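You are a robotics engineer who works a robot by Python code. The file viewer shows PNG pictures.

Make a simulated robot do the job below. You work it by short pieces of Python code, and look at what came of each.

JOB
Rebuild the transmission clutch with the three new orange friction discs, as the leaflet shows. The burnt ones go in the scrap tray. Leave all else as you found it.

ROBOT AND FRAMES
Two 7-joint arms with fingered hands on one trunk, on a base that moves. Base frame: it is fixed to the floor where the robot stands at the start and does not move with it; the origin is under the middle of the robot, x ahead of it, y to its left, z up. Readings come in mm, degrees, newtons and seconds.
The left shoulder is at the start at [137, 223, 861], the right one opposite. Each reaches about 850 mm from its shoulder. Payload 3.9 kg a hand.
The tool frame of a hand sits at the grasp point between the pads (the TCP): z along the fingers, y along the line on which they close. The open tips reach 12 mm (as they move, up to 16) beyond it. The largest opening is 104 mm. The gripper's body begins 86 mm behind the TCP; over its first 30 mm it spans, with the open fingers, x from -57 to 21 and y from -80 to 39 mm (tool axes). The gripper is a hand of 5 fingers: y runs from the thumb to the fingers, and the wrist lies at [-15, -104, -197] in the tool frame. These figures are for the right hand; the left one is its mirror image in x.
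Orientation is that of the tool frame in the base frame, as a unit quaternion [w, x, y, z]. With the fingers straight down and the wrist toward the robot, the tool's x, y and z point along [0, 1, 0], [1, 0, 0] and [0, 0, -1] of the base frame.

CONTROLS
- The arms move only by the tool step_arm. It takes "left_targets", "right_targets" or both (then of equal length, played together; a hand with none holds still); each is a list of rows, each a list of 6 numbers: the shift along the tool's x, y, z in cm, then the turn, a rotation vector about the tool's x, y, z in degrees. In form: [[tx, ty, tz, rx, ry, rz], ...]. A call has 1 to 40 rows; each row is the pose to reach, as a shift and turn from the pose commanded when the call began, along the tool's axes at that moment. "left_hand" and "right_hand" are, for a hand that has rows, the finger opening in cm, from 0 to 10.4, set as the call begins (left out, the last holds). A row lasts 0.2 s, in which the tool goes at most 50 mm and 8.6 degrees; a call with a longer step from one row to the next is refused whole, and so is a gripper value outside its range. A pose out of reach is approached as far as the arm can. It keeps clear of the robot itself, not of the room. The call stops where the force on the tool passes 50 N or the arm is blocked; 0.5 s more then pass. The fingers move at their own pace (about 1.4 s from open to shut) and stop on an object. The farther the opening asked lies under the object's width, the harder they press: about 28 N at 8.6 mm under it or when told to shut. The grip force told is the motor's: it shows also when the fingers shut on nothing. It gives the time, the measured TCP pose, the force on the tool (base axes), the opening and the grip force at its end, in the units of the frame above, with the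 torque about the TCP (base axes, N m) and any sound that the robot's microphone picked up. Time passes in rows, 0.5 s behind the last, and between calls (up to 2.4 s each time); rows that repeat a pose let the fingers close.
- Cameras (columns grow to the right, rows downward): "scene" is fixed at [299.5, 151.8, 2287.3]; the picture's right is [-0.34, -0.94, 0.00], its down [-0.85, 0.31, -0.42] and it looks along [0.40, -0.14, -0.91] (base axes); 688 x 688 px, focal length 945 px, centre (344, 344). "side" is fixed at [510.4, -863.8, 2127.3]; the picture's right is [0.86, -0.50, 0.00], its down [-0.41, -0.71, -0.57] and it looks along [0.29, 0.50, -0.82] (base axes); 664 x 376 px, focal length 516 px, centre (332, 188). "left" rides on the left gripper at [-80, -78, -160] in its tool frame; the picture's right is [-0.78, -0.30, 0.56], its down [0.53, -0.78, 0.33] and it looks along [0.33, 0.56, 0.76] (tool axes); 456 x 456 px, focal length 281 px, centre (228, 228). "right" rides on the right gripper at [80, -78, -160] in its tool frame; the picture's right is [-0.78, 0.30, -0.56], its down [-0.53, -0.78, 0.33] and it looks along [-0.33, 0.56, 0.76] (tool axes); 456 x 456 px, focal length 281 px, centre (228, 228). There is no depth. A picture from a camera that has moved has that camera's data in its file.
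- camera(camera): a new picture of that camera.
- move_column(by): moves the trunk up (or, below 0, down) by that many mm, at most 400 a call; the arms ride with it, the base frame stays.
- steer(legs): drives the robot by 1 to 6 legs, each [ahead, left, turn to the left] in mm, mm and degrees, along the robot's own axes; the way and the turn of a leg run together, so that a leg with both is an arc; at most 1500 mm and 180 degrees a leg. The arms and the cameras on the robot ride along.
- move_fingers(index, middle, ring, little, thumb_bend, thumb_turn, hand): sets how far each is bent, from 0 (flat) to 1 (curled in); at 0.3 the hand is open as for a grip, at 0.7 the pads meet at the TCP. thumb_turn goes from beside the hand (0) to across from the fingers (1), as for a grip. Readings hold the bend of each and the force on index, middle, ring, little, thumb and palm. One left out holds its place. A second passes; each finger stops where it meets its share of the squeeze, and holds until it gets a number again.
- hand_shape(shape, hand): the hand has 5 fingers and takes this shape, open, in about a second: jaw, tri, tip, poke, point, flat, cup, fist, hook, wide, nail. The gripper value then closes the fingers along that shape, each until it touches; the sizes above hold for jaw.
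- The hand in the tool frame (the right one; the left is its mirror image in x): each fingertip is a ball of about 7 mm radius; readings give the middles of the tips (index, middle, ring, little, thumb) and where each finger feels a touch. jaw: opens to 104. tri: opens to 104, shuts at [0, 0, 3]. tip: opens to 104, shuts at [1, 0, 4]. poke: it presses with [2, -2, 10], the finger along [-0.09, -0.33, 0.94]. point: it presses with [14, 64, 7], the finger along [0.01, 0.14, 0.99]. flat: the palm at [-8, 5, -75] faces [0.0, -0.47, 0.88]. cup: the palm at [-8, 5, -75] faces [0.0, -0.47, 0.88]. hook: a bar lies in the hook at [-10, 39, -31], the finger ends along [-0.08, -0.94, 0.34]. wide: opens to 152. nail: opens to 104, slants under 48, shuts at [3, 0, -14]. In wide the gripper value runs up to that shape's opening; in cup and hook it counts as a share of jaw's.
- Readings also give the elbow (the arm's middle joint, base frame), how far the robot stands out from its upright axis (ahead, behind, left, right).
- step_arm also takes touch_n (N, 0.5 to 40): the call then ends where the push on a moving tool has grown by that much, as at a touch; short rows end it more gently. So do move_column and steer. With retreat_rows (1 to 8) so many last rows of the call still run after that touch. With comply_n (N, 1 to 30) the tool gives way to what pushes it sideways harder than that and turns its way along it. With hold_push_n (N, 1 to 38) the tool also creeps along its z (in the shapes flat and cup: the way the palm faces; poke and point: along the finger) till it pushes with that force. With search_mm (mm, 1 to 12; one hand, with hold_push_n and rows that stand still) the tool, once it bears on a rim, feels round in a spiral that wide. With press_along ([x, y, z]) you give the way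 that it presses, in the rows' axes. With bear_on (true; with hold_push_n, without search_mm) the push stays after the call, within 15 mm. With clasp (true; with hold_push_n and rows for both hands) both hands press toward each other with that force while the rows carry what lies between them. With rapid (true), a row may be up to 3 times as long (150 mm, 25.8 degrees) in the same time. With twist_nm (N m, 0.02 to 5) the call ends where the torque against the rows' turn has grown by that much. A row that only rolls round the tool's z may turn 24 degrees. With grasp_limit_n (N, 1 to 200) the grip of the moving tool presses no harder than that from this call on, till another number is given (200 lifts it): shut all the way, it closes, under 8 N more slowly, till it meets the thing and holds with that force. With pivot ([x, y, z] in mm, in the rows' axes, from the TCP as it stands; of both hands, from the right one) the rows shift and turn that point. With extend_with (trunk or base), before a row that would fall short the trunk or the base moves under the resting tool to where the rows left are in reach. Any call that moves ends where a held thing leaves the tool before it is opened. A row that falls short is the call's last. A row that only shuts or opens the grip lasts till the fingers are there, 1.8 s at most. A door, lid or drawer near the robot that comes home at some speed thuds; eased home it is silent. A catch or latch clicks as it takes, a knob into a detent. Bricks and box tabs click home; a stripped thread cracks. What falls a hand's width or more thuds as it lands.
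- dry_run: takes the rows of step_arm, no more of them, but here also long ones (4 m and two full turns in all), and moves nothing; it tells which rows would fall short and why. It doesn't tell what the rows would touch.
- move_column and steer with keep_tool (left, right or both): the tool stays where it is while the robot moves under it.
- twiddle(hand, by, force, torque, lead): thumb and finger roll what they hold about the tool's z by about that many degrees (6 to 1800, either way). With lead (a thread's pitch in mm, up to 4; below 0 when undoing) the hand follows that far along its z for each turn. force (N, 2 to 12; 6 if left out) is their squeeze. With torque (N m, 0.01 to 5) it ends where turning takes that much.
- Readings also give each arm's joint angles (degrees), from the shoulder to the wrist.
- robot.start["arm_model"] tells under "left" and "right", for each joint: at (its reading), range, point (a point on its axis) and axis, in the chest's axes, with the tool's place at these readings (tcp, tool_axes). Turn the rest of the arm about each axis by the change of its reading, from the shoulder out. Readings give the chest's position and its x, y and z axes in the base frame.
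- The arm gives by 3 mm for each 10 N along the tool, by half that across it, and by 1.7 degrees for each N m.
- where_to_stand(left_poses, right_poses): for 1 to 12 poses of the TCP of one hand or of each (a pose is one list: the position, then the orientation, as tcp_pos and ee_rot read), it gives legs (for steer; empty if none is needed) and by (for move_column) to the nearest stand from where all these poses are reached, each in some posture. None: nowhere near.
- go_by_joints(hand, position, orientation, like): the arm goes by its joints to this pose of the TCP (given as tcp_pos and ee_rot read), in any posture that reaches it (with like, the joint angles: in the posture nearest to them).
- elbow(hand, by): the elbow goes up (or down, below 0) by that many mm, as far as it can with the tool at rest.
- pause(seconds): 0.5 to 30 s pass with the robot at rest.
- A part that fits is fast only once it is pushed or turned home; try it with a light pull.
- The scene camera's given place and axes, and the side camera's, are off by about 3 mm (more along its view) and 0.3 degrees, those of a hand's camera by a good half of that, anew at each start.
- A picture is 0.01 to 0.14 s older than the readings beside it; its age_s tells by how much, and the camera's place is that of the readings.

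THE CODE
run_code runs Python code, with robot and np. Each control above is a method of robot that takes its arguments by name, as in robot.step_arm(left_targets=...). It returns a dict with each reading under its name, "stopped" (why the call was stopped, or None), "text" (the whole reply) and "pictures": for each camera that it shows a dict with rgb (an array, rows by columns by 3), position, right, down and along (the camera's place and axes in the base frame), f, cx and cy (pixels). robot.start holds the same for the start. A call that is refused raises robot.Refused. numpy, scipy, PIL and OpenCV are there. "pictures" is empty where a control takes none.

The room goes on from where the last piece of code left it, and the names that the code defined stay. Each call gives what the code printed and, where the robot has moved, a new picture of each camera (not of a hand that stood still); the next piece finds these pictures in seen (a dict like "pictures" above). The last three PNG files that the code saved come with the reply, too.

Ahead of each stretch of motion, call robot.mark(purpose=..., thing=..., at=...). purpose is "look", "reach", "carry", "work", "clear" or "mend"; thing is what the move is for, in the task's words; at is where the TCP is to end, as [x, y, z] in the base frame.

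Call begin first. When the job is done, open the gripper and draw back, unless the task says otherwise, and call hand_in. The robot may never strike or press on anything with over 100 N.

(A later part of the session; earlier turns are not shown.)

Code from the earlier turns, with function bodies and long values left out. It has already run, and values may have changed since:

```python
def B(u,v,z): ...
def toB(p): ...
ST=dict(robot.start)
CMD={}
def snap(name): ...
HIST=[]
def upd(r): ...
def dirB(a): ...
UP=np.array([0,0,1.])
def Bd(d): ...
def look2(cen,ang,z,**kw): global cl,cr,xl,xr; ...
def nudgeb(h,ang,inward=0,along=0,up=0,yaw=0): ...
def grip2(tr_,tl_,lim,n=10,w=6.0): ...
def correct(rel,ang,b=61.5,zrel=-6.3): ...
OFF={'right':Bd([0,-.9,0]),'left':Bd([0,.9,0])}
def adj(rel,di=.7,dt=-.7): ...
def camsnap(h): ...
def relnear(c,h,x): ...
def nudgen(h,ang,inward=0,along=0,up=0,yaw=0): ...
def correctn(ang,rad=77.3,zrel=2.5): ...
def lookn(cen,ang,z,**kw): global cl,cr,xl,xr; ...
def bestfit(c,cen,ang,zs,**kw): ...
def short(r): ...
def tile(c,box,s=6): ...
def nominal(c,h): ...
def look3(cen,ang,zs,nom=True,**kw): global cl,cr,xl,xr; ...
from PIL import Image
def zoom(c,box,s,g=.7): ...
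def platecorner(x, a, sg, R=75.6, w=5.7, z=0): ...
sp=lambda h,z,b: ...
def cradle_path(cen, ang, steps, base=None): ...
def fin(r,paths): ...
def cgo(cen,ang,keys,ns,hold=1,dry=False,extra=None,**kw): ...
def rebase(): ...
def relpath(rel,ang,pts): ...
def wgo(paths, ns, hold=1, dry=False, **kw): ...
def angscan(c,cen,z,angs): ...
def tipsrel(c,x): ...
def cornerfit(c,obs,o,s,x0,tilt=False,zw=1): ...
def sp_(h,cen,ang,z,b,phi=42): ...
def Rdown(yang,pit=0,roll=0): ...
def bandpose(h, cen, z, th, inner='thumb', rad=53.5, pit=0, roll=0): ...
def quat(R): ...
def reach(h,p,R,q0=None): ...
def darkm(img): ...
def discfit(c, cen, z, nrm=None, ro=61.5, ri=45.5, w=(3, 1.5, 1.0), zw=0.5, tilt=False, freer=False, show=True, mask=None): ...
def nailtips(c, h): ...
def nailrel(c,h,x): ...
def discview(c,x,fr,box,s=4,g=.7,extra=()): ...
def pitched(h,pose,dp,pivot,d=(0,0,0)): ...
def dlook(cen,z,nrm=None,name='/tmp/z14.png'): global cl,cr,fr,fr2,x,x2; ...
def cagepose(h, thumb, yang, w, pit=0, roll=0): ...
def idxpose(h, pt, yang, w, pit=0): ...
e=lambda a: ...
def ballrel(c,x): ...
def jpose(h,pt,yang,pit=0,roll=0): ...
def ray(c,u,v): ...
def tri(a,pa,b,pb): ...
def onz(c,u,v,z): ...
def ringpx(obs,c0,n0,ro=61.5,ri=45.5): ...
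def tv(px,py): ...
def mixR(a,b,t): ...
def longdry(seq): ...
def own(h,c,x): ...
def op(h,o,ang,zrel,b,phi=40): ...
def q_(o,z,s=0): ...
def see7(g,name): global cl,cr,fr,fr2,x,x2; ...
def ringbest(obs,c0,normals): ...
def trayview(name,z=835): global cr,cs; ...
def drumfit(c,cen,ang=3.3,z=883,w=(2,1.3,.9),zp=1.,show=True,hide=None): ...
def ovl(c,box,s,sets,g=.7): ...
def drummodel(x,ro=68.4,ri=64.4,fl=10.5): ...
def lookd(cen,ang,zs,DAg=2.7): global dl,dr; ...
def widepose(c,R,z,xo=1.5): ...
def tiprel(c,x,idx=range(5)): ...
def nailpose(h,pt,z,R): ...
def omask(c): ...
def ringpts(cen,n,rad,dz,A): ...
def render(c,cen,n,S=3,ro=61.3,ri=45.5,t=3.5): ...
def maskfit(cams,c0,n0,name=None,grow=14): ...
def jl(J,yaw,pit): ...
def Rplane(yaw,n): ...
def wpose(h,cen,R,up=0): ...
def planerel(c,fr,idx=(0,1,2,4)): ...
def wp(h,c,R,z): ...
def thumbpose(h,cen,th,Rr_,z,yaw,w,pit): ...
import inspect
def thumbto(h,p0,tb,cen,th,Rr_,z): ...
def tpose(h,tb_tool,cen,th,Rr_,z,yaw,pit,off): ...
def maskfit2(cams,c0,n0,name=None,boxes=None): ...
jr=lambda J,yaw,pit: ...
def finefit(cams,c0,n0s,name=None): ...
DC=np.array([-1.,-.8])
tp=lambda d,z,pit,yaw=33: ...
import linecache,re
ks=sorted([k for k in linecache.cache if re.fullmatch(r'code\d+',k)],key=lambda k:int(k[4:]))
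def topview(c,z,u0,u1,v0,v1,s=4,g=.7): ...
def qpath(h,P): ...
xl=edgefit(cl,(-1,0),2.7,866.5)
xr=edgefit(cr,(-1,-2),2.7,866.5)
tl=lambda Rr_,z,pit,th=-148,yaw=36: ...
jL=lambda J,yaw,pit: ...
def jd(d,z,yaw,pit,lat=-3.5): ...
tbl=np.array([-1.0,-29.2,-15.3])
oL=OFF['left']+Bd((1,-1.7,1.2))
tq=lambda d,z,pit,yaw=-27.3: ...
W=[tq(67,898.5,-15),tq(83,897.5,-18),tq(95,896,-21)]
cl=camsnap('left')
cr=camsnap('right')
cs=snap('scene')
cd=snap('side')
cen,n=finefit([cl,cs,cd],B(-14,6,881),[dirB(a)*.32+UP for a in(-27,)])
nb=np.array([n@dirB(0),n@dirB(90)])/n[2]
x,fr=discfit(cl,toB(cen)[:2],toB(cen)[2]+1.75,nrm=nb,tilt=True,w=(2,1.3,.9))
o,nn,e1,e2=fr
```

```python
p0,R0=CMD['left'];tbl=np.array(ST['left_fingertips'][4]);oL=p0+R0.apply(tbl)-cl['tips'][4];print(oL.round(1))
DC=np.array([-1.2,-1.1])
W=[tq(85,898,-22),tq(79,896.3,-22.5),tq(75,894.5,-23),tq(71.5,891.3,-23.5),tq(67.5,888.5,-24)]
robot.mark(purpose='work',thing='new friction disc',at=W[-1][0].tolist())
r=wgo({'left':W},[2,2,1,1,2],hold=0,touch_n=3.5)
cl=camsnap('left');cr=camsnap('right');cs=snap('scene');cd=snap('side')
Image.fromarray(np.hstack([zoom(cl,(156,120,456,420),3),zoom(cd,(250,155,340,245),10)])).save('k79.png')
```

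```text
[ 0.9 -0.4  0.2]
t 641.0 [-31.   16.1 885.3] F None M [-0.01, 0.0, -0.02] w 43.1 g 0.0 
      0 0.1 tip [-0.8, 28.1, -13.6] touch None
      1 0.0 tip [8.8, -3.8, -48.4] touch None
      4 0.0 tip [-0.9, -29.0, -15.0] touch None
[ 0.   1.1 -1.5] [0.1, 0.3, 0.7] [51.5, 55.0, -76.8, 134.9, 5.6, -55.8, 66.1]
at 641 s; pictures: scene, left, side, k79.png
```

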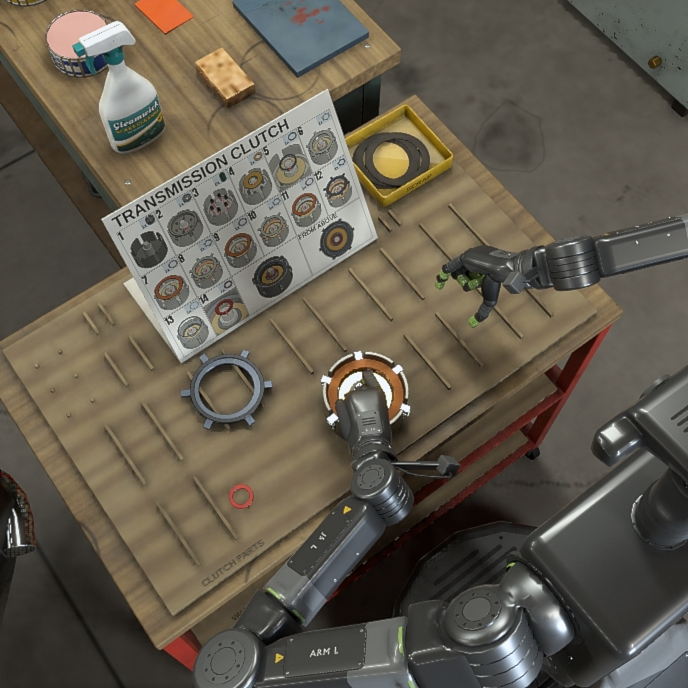

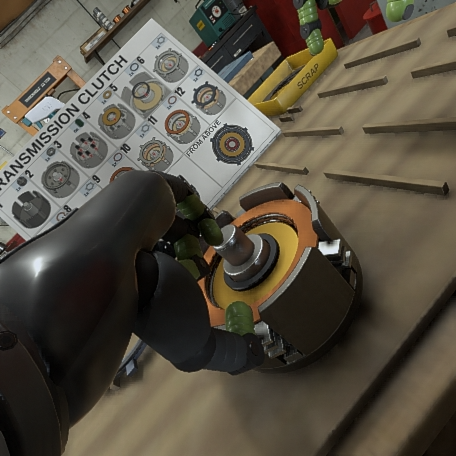

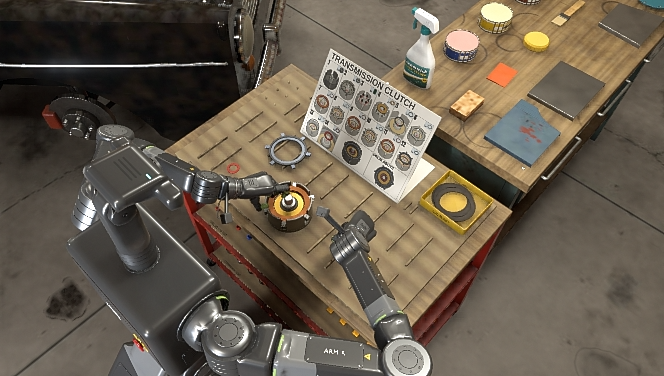

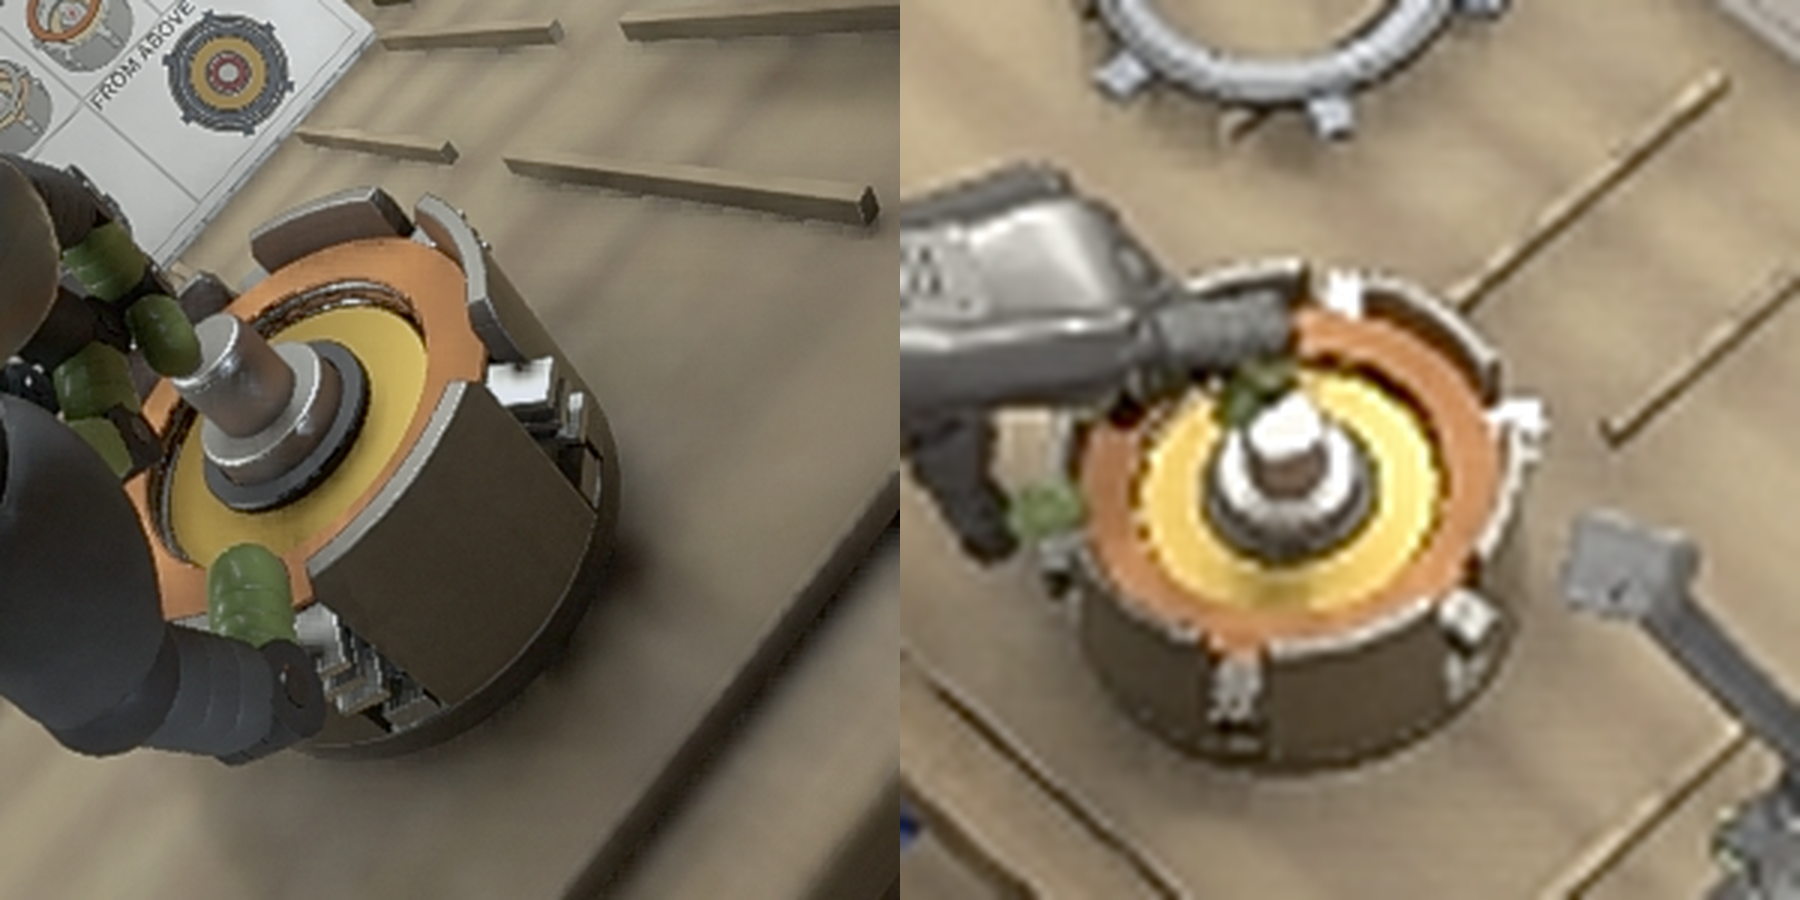

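```python
x,fr=discfit(cl,(-1,-1),870,tilt=True,w=(2.5,1.3,.9));xd=drumfit(cl,(-1,-.8),2.8)
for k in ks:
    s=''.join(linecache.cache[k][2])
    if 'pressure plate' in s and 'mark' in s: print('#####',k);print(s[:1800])
```

```text
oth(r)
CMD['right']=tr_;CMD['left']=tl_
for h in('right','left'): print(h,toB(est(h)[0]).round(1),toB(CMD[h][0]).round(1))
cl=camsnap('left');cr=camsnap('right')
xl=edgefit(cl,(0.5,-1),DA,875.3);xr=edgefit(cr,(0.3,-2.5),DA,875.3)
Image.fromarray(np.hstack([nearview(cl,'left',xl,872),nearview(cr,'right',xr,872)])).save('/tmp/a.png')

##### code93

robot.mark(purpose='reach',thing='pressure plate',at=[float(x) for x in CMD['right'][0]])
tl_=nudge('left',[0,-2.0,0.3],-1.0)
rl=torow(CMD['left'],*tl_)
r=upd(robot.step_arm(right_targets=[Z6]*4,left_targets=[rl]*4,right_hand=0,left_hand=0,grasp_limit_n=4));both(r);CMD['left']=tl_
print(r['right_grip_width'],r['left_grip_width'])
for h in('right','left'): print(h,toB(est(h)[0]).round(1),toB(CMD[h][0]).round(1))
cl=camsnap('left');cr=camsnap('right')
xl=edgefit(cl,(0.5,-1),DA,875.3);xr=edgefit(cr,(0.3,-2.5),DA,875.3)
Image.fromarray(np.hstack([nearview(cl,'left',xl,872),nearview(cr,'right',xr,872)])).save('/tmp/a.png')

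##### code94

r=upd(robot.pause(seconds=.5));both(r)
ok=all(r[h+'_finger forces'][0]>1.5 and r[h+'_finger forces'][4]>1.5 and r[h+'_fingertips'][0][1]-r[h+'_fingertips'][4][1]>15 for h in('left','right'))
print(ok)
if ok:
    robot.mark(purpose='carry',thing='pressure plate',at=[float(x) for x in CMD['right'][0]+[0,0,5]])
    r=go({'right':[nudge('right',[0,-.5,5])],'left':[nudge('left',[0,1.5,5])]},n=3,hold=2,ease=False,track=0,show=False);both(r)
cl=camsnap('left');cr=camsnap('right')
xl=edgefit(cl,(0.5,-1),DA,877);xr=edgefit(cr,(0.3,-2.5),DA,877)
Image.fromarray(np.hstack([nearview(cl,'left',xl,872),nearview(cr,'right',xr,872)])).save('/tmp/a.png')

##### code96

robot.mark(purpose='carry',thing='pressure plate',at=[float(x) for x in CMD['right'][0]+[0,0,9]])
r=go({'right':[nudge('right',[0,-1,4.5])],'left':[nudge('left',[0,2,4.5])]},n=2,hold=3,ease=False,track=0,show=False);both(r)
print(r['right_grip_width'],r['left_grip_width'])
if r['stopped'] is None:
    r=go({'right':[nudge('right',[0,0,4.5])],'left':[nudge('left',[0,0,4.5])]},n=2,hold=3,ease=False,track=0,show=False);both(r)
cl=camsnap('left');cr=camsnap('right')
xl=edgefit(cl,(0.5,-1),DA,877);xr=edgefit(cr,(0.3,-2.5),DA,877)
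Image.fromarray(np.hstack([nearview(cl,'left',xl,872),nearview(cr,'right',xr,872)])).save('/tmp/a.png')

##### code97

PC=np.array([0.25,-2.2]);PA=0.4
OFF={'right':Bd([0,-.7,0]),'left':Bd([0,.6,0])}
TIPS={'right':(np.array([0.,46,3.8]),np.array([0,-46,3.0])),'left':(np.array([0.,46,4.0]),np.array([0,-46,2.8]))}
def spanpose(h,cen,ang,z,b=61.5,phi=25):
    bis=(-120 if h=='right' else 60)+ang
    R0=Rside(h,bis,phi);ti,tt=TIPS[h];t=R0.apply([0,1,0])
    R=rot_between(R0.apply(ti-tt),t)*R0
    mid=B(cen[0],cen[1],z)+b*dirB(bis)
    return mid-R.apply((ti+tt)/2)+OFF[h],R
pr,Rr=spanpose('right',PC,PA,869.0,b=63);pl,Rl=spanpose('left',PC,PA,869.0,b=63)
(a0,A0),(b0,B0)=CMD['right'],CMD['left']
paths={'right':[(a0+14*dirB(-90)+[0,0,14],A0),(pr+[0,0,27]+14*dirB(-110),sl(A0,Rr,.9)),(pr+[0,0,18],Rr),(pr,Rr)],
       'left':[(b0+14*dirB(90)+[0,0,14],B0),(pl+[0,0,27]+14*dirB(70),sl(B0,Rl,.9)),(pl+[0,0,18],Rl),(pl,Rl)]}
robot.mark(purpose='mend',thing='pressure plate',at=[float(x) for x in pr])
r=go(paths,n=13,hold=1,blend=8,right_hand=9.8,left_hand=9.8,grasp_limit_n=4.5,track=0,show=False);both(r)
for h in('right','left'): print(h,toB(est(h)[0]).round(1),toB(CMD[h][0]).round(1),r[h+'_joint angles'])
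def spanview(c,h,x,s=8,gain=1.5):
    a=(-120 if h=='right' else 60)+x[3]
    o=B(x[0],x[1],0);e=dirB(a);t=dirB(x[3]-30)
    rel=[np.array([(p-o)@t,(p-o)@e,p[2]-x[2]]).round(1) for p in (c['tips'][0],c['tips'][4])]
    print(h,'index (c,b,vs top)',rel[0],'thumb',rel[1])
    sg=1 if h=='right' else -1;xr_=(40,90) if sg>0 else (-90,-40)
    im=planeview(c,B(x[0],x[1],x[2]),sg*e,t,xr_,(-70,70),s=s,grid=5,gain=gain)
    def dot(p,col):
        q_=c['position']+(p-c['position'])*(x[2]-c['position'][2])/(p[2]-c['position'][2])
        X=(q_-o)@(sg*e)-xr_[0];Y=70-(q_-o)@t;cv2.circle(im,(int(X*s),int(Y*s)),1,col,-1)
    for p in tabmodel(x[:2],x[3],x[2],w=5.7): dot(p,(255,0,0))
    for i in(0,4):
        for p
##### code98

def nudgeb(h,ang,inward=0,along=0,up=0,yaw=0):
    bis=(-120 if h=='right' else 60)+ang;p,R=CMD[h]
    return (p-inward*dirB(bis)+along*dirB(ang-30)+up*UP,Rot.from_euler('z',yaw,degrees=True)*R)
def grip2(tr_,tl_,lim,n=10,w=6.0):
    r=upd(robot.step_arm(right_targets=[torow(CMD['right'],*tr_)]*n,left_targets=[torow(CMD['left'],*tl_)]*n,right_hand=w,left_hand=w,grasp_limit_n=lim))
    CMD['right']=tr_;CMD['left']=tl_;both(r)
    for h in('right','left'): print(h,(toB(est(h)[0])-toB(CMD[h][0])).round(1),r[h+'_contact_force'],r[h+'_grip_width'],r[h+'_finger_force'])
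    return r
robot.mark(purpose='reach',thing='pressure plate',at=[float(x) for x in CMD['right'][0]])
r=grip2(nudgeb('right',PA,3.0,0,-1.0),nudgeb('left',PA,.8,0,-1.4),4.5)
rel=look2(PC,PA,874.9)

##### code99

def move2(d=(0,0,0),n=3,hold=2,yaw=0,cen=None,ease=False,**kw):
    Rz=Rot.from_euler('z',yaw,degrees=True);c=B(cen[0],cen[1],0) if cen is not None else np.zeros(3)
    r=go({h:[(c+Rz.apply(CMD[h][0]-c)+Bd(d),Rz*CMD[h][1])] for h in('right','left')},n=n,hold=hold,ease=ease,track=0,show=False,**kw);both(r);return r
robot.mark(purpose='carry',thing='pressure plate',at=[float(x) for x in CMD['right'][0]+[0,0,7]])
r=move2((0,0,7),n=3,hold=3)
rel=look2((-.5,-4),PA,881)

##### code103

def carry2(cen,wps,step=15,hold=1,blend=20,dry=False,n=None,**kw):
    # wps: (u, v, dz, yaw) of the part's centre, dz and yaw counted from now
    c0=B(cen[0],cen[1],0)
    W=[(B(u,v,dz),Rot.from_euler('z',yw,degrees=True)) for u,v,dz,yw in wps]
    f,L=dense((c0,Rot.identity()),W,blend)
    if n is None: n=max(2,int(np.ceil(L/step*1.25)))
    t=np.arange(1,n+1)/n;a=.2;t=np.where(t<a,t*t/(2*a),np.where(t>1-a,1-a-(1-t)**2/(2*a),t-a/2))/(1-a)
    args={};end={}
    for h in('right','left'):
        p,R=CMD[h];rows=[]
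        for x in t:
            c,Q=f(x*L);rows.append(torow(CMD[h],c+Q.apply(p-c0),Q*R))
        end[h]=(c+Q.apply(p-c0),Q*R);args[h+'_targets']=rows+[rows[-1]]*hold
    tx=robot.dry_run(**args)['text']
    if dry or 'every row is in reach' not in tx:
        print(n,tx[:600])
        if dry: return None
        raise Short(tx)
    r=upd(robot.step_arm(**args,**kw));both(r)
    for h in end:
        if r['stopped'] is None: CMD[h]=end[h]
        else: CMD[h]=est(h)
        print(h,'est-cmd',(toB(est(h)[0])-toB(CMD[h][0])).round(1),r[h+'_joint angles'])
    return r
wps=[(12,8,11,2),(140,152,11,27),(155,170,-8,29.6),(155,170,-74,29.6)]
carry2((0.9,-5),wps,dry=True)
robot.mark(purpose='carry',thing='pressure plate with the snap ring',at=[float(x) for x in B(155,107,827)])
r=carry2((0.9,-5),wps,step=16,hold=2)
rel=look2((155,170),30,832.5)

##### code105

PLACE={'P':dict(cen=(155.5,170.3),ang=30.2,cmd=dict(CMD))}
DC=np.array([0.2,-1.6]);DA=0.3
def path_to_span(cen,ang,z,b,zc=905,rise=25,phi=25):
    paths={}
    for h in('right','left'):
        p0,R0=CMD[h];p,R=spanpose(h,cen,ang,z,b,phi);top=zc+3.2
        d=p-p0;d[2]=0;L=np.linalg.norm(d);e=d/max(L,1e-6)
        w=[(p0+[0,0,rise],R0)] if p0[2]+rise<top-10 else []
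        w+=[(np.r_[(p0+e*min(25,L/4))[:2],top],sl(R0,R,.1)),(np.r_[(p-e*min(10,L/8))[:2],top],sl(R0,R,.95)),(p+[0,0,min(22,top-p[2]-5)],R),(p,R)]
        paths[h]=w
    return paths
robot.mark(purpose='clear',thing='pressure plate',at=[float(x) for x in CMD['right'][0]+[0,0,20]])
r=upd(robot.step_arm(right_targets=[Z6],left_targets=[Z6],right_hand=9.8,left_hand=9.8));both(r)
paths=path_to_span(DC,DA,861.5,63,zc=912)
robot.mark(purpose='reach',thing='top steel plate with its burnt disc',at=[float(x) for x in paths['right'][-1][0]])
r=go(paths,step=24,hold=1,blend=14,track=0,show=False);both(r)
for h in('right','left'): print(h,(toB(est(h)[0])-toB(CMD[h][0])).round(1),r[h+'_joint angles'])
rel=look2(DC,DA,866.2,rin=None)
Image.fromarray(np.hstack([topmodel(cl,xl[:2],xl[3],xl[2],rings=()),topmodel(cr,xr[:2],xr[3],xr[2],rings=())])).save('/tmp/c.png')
at 641 s; pictures: none, as the robot has not moved
```

```python
x,fr=discfit(cl,(-1,-1),870,tilt=True,w=(2.5,1.3,.9));xd=drumfit(cl,(-1,-.8),2.8)
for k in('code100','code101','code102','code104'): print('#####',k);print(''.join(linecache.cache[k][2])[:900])
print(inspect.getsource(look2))
# readings while the pressure plate was held
t0=None
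for rec in HIST:
    if 'left_tcp_pos' in rec and 'right_tcp_pos' in rec and rec.get('left_shape')=='tip' and rec.get('right_shape')=='tip':
        ff=rec['left_finger forces'];fr_=rec['right_finger forces']
        if min(ff[0],ff[4],fr_[0],fr_[4])>1.5 and rec['left_grip_width']>60 and rec['clock']<260:
            print(round(rec['clock'],1),toB(np.array(rec['right_tcp_pos'])).round(),rec['right_grip_width'],fr_[0],fr_[4],rec['right_fingertips'][0],rec['right_fingertips'][4],rec['right_contact_force'],'| L',rec['left_grip_width'],ff[0],ff[4],rec['left_contact_force'])
```

```text
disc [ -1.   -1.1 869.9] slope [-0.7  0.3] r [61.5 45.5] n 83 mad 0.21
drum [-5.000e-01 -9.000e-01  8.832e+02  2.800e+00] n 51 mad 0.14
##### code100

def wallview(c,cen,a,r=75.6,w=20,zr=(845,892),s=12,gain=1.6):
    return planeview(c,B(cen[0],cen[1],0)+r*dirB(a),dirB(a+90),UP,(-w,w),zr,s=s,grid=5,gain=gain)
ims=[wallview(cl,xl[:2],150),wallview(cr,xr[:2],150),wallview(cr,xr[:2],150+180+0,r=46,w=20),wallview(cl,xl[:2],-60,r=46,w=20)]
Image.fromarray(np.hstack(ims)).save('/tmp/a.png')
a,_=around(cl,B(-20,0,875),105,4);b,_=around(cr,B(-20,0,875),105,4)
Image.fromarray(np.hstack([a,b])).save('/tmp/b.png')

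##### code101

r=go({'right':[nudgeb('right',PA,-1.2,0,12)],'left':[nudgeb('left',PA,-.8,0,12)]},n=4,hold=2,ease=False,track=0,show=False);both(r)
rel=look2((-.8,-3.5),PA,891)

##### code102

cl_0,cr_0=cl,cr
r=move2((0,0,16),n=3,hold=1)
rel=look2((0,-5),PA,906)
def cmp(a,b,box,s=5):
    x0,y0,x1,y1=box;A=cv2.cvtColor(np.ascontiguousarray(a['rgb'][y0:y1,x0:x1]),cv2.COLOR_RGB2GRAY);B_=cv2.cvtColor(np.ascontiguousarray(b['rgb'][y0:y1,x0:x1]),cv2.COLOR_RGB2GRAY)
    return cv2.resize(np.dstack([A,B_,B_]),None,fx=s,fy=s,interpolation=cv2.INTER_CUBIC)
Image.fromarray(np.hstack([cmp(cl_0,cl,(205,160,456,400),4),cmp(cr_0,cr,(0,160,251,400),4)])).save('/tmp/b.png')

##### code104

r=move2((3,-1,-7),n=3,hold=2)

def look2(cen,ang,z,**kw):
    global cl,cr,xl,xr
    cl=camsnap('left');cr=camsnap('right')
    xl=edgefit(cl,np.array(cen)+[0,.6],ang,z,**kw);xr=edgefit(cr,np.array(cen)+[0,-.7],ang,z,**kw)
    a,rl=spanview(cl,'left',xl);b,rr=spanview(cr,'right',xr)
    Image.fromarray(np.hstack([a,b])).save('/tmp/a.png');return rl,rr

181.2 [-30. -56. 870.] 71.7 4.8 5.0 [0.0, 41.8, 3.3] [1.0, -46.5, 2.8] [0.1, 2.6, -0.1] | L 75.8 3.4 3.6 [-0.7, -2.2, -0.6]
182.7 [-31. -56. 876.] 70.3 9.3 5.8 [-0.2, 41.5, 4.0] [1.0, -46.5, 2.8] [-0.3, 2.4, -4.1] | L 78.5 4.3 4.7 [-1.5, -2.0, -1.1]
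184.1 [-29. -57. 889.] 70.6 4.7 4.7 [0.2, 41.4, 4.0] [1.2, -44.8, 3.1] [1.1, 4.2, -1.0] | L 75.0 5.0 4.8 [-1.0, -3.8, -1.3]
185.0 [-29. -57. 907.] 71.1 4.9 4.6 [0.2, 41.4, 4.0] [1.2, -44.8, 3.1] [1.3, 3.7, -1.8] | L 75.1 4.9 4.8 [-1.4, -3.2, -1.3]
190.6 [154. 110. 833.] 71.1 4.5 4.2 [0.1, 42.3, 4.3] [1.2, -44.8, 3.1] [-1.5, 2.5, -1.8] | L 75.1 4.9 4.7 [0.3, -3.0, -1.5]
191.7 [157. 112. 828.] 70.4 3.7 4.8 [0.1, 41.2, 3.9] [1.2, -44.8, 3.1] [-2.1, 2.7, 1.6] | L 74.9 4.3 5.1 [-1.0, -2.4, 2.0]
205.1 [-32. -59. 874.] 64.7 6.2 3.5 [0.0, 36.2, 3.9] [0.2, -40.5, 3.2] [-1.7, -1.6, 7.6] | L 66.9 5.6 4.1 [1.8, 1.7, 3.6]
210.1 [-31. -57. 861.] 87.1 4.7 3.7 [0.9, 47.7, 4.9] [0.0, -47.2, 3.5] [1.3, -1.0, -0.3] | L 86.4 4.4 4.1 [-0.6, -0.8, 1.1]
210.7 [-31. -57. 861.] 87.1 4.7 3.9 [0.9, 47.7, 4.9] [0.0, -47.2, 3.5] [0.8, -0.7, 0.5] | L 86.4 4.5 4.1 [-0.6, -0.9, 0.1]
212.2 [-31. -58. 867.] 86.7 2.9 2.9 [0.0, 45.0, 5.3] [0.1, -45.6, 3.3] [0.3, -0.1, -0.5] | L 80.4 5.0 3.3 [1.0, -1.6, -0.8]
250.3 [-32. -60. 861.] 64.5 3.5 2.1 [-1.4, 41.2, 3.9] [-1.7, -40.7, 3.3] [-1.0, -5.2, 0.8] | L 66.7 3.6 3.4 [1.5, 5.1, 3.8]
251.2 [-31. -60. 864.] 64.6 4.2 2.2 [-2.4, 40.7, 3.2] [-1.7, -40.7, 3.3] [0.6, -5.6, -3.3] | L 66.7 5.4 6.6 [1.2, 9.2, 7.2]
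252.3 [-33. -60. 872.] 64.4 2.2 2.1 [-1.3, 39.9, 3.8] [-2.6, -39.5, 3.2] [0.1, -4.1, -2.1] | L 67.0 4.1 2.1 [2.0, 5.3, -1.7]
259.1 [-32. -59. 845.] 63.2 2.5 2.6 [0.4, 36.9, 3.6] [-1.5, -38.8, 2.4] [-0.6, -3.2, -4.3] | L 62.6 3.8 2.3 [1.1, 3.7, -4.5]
at 641 s; pictures: none, as the robot has not moved
```

```python
TIPS={'right':(np.array([0.,46,3.8]),np.array([0,-46,3.0])),'left':(np.array([0.,46,4.0]),np.array([0,-46,2.8]))}
cP=(155.5,170.3);PH=28
hovP={h:sp_(h,cP,30.2,838,58.5,PH) for h in('right','left')}
pl,Rl=CMD['left'];pr,Rr=CMD['right']
WL=[(pl+Bd((-4,6,28)),mixR(Rl,hovP['left'][1],.08)),(B(55,165,935),mixR(Rl,hovP['left'][1],.6))]
WR=[(pr+Bd((6,4,3)),Rr),(B(85,-110,945),hovP['right'][1])]
WL2=[sp_('left',cP,30.2,900,80,PH),sp_('left',cP,30.2,862,61,PH),hovP['left']]
WR2=[sp_('right',cP,30.2,905,105,PH),sp_('right',cP,30.2,862,63,PH),hovP['right']]
longdry({'left':WL+WL2,'right':WR+WR2});print(qpath('left',WL+WL2).round(),qpath('right',WR+WR2).round())
robot.mark(purpose='clear',thing='new friction disc',at=WL[-1][0].tolist())
r=wgo({'left':WL,'right':WR},[2,7],hold=0)
upd(robot.hand_shape(shape='tip',hand='left'))
robot.mark(purpose='reach',thing='pressure plate with the snap ring',at=hovP['right'][0].tolist())
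r=wgo({'left':WL2,'right':WR2},[6,4,3],hold=1,left_hand=9.6,right_hand=9.6,grasp_limit_n=6)
rel=look2(cP,30.2,829.4)
print(r['left_fingertips'],r['right_fingertips'])
```

```text
every row is in reach
left fingertips at the last pose, as now bent (base frame): [[932.0, 200.0, 853.0], [893.0, 215.0, 879.0], [885.0, 231.0, 878.0], [881.0, 243.0, 878.0], [877.0, 184.0, 854.0]]
right fingertips at the last pose, as now bent (base frame): [[982.0, 82.0, 839.0], [946.0, 39.0, 879.0], [949.0, 20.0, 880.0], [951.0, 8.0, 880.0], [901.0, 58.0, 839.0]]
[[ 55.  56. -74. 138.  14. -59.  67.   0.]
 [ 62.  70. -66. 113.  63. -39.  44.   0.]
 [ 63.  56. -59.  74.  90. -48.  16.   0.]
 [ 59.  54. -60.  74.  88. -43.  17.   0.]
 [ 57.  53. -60.  72.  88. -41.  16.   0.]] [[ 87.  57. -97. 121.  49. -46.  89.   0.]
 [ 89.  38. -95. 106.  52. -50.  92.   0.]
 [ 85.   4. -95.  68.  53. -47.  89.   0.]
 [ 81.  -5. -96.  56.  50. -43.  89.   0.]
 [ 78.  -7. -97.  53.  49. -40.  89.   0.]]
t643.7 
  r z946.9 F[-0.4 -0.6 -0.2] | I 0.0 [0.3, 42.4, 3.3] None | T 0.0 [-0.1, -42.3, 2.5] None
  l z933.9 F[ 0.2  0.3 -0.2] | I 0.1 [-0.8, 28.1, -13.6] None | T 0.0 [-0.9, -29.0, -15.0] None
left [ 0.7  2.8 -1.1] 43.1 0.2 [0.1, 0.0, 0.0, 0.0, 0.0, 0.0] [66.1, 71.4, -71.3, 114.0, 62.3, -37.5, 45.7]
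right [0.  1.1 2.3] 71.3 0.1 [0.0, 0.1, 0.0, 0.0, 0.0, 0.0] [89.3, 38.3, -93.8, 106.6, 51.6, -51.2, 91.6]
t648.4 
  r z843.9 F[ 0.   1.1 -0.5] | I 0.1 [0.6, 54.7, 2.8] None | T 0.0 [-0.6, -55.8, 2.3] None
  l z840.7 F[-0.6  0.1  0.6] | I 0.0 [0.1, 54.7, 1.9] None | T 0.0 [-0.5, -56.1, 2.7] None
left [ 0.1  3.2 -0.6] 94.6 0.1 [0.0, 0.0, 0.0, 0.0, 0.0, 0.1] [63.3, 55.3, -70.9, 73.5, 93.6, -36.4, 16.0]
right [0.9 0.1 2.4] 95.7 0.1 [0.1, 0.0, 0.0, 0.0, 0.0, 0.0] [76.8, -5.5, -93.0, 54.6, 45.7, -42.9, 87.5]
fit u,v,z,ang [154.68 171.66 829.6   30.27] n 79 mad 0.1
fit u,v,z,ang [154.67 169.16 829.92  30.31] n 83 mad 0.11
left index (c,b,vs top) [56.5 62.6 10.2] thumb [-54.3  61.1   8.4]
right index (c,b,vs top) [56.  58.9 11.5] thumb [-54.5  60.1  10.1]
[[0.1, 54.7, 1.9], [8.8, -3.8, -48.4], [24.6, -6.9, -56.3], [35.8, -7.6, -61.8], [-0.5, -56.1, 2.7]] [[0.6, 54.7, 2.8], [-9.5, -4.3, -46.9], [-24.4, -6.4, -55.5], [-36.4, -7.4, -62.5], [-0.6, -55.8, 2.3]]
at 648 s; pictures: scene, right, left, side, a.png
```

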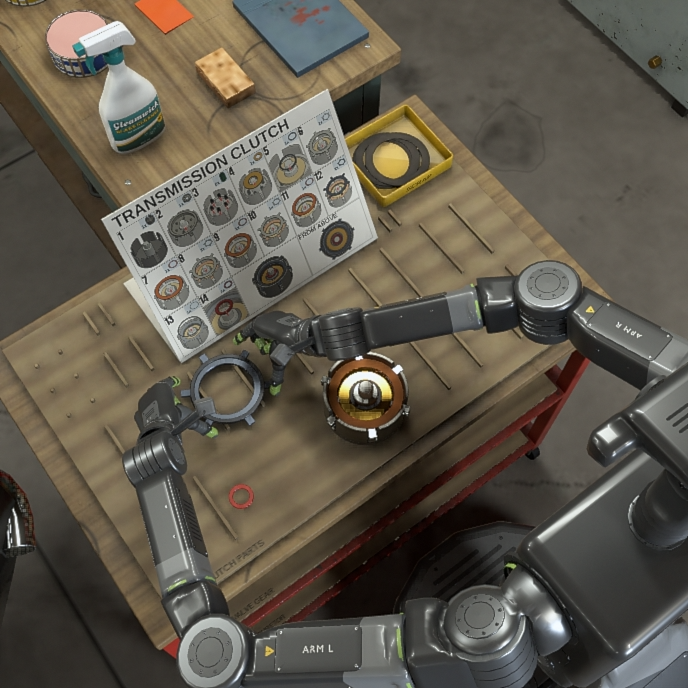

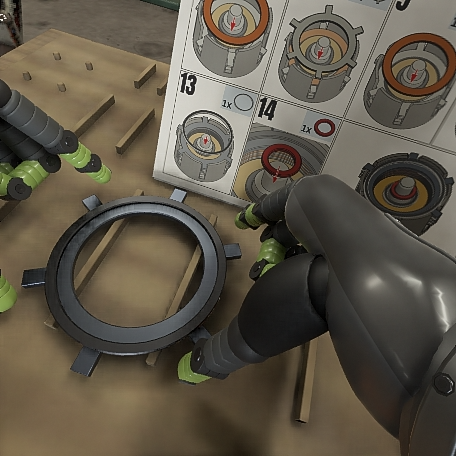

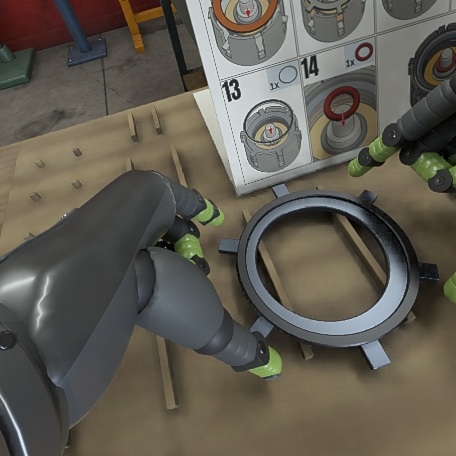

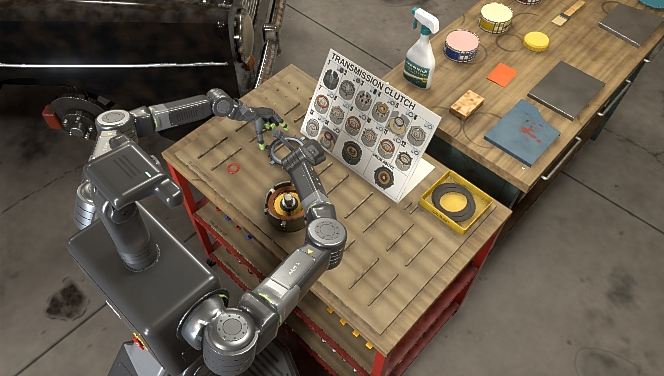

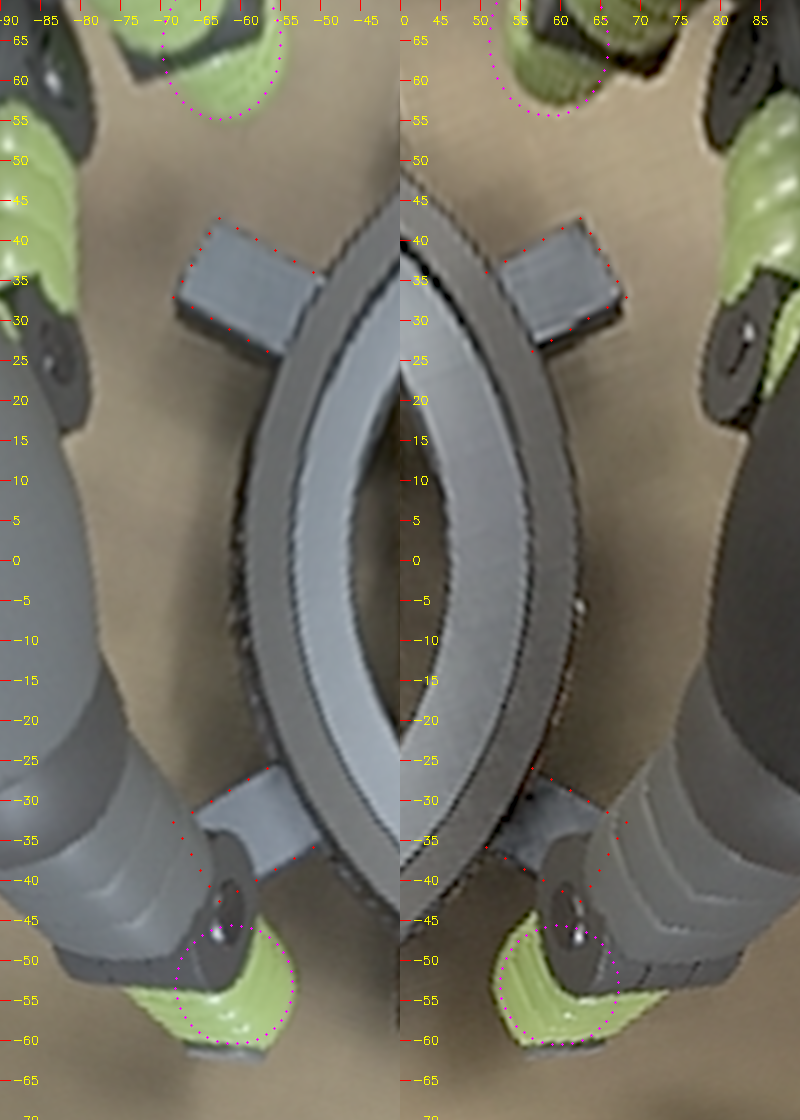

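```python
for c,xx in((cl,xl),(cr,xr)):
    x,fr=discfit(c,xx[:2],xx[2]+4.2,ro=61.5,ri=55.5,w=(1.5,1,.7),zw=3);print(' ring minus plate',(x[:3]-xx[:3]).round(1))
O={'right':own('right',cr,xr),'left':own('left',cl,xl)};print(O)
W={h:[op(h,O[h],30.3,3,57.7,PH),op(h,O[h],30.3,-5.5,57.5,PH)] for h in O}
r=wgo(W,[2,3],hold=0,touch_n=3)
rel=look2(cP,30.2,829.6)
```

```text
disc [154.5 169.8 832.6] slope [-0. -0.] r [61.5 55.5] n 129 mad 0.12
 ring minus plate [-0.2 -1.8  2.9]
disc [154.6 168.5 832.6] slope [0. 0.] r [61.5 55.5] n 138 mad 0.14
 ring minus plate [-0.1 -0.7  2.7]
{'right': array([154.08760343, 170.02016538, 827.95708472,  30.30882572]), 'left': array([153.81302941, 168.17153963, 829.77984718,  30.27126956])}
t650.0 
  r z825.4 F[ 0.7 -0.   0.6] | I 0.0 [0.6, 54.7, 2.8] None | T 0.0 [-0.6, -55.8, 2.3] None
  l z826.5 F[ 0.5 -0.5 -0.2] | I 0.1 [0.1, 54.7, 1.9] None | T 0.1 [-0.5, -56.1, 2.7] None
right [-0.1  0.5  0.5] 95.7 0.0 [0.0, 0.0, 0.0, 0.1, 0.0, 0.1] [75.0, -6.4, -93.3, 52.7, 44.3, -41.4, 87.7]
left [ 0.5  2.7 -0.2] 94.6 0.0 [0.1, 0.0, 0.1, 0.1, 0.1, 0.0] [63.4, 54.9, -73.4, 73.1, 94.5, -34.0, 15.8]
fit u,v,z,ang [156.04 171.85 829.47  30.33] n 82 mad 0.08
fit u,v,z,ang [155.39 168.45 829.09  30.2 ] n 83 mad 0.08
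left index (c,b,vs top) [54.6 58.6 -3. ] thumb [-56.1  57.1  -4.8]
right index (c,b,vs top) [53.7 56.8 -5.8] thumb [-56.8  58.3  -6.8]
at 650 s; pictures: scene, right, left, side, a.png
```

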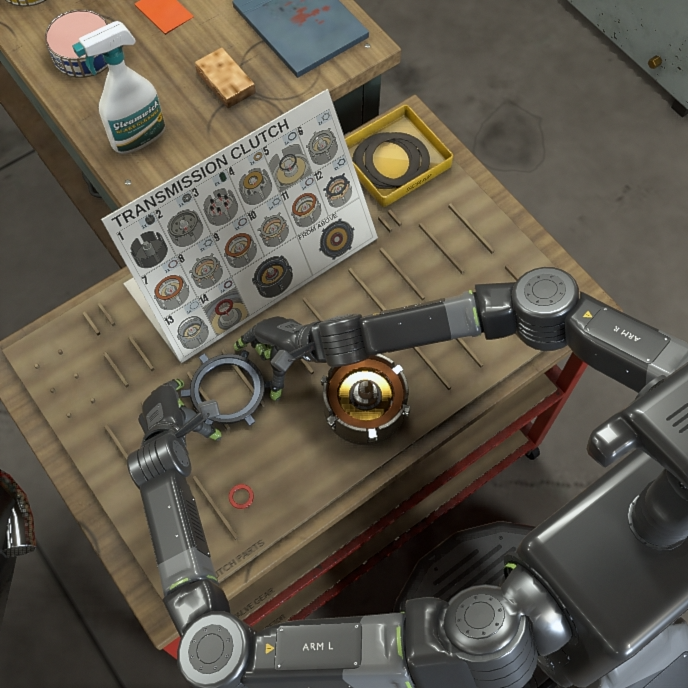

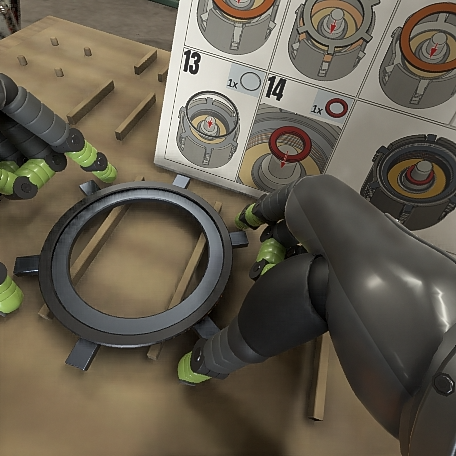

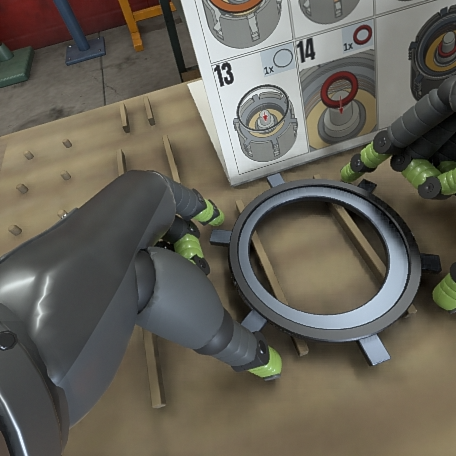

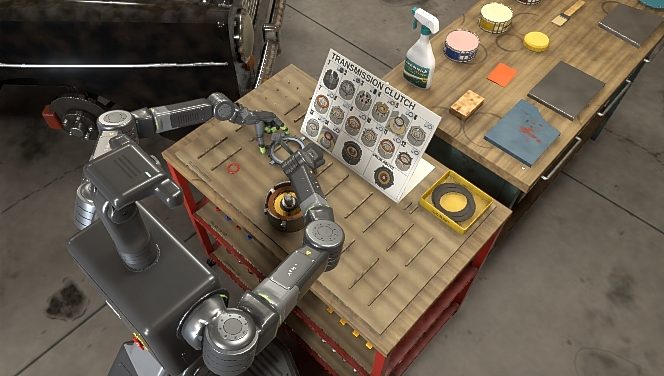

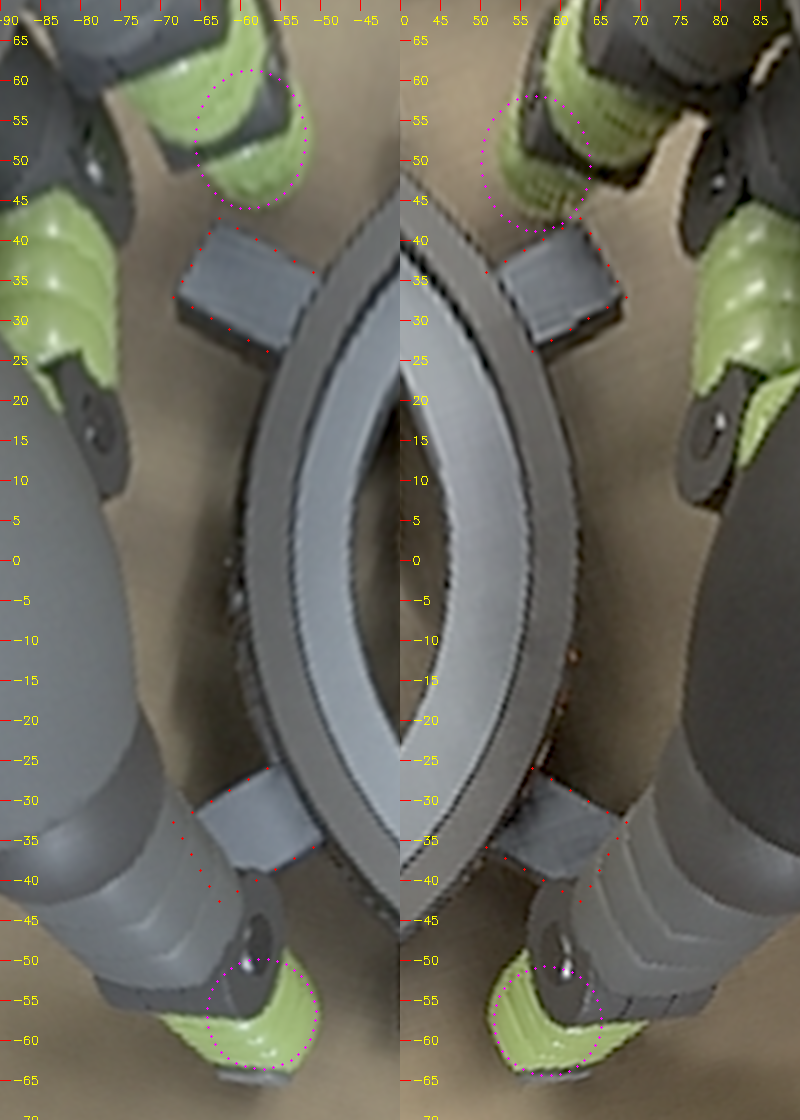

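```python
O={'right':own('right',cr,xr),'left':own('left',cl,xl)};print(O)
W={h:[op(h,O[h],30.3,-7,57.7,PH),op(h,O[h],30.3,-10,57.7,PH)] for h in O}
r=wgo(W,[2,4],hold=0,touch_n=2)
rel=look2(cP,30.2,829.4)
```

```text
{'right': array([155.20683478, 169.68919016, 829.49158088,  30.2009713 ]), 'left': array([153.88179245, 168.14222454, 829.22258954,  30.32641156])}
t651.5 
  r z822.3 F[ 0.1 -0.2 -0.1] | I 0.0 [0.6, 54.7, 2.8] None | T 0.1 [-0.6, -55.8, 2.3] None
  l z821.9 F[ 0.1 -0.2  0.9] | I 0.1 [0.1, 54.7, 1.9] None | T 0.9 [-0.5, -56.1, 2.7] [3.7, -58.8, 8.6]
right [-0.1  0.7  0.3] 95.7 0.0 [0.0, 0.1, 0.1, 0.1, 0.1, 0.1] [74.7, -6.6, -93.3, 51.9, 44.3, -40.9, 87.3]
left [-0.3  3.  -0.6] 94.7 0.1 [0.1, 0.1, 0.0, 0.1, 0.9, 0.1] [62.8, 54.6, -73.3, 72.6, 94.8, -33.7, 15.2]
fit u,v,z,ang [155.37 169.42 829.77  30.28] n 83 mad 0.09
fit u,v,z,ang [153.04 168.73 829.18  30.27] n 83 mad 0.06
left index (c,b,vs top) [54.3 59.2 -7.9] thumb [-56.5  57.7  -9.5]
right index (c,b,vs top) [55.3 56.8 -8. ] thumb [-55.2  58.3  -9.3]
at 652 s; pictures: scene, left, side, a.png
```

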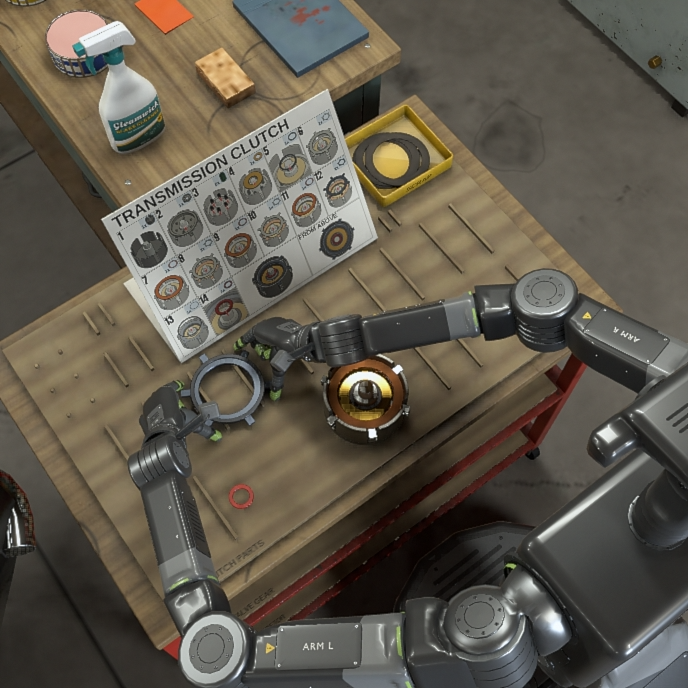

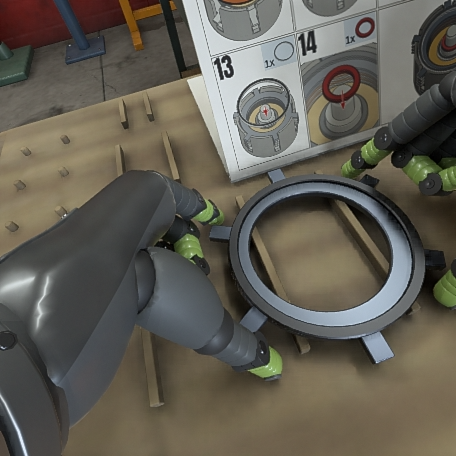

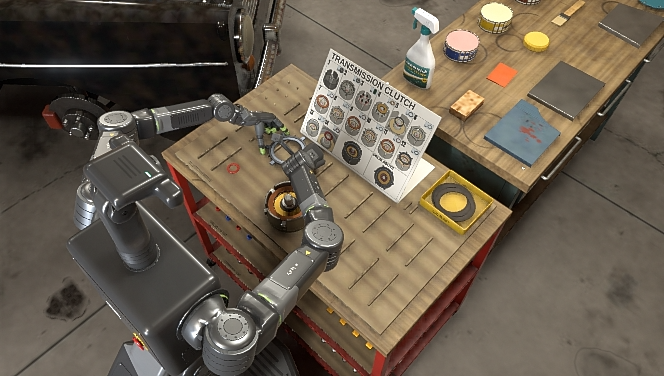

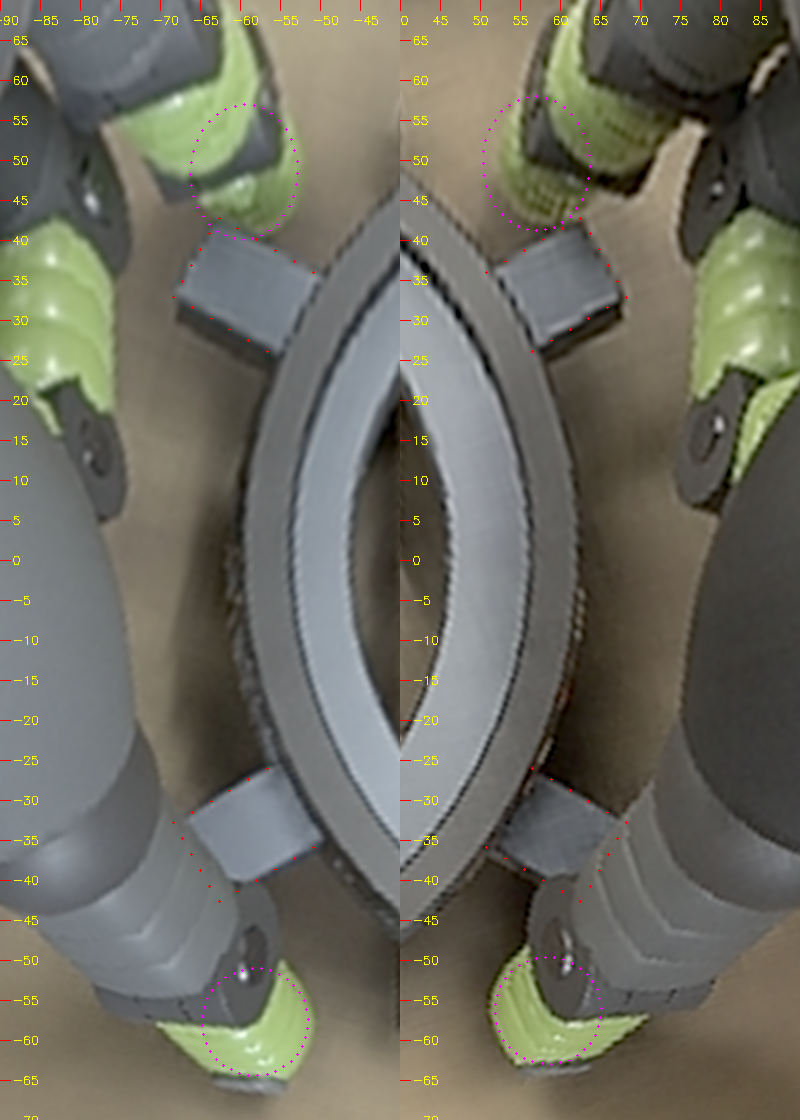

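```python
robot.mark(purpose='reach',thing='pressure plate with the snap ring',at=[float(v) for v in CMD['right'][0]])
r=grip2(nudgeb('right',30.3,-2.6,0,1.0),nudgeb('left',30.3,-1.7,.9,1.3),4.5,n=8)
rel=look2(cP,30.2,829.5)
```

```text
t 653.3 
  right [155.5 108.8 824.3] F_B [0.42 0.96 0.22] M [-0.03, -0.05, 0.05] ff [6.2, 0.0, 0.0, 0.0, 5.7, 0.0]
      tip [0.0, 45.7, 4.2] touch [-1.4, 43.1, 0.1]
      tip [0.4, -48.9, 3.3] touch [-1.2, -44.1, -0.9]
  left [154.1 231.8 824.9] F_B [ 0.48 -0.93  1.56] M [-0.02, 0.13, 0.0] ff [5.1, 0.0, 0.0, 0.0, 5.4, 0.0]
      tip [0.1, 47.2, 3.4] touch [0.4, 41.6, -3.8]
      tip [-0.8, -50.6, 3.1] touch [0.8, -46.2, -0.5]
right [-0.2  0.5  0.7] [-0.6, 1.5, 0.5] 79.7 4.9
left [-0.4  2.4  0.5] [2.2, -0.2, 1.3] 85.6 4.7
fit u,v,z,ang [154.69 169.97 829.42  30.46] n 82 mad 0.12
fit u,v,z,ang [154.37 169.33 829.2   30.56] n 81 mad 0.09
left index (c,b,vs top) [48.2 60.7 -7.8] thumb [-49.6  59.9  -7.9]
right index (c,b,vs top) [46.4 58.8 -8.1] thumb [-48.2  58.6  -8.2]
at 653 s; pictures: scene, right, left, side, a.png
```

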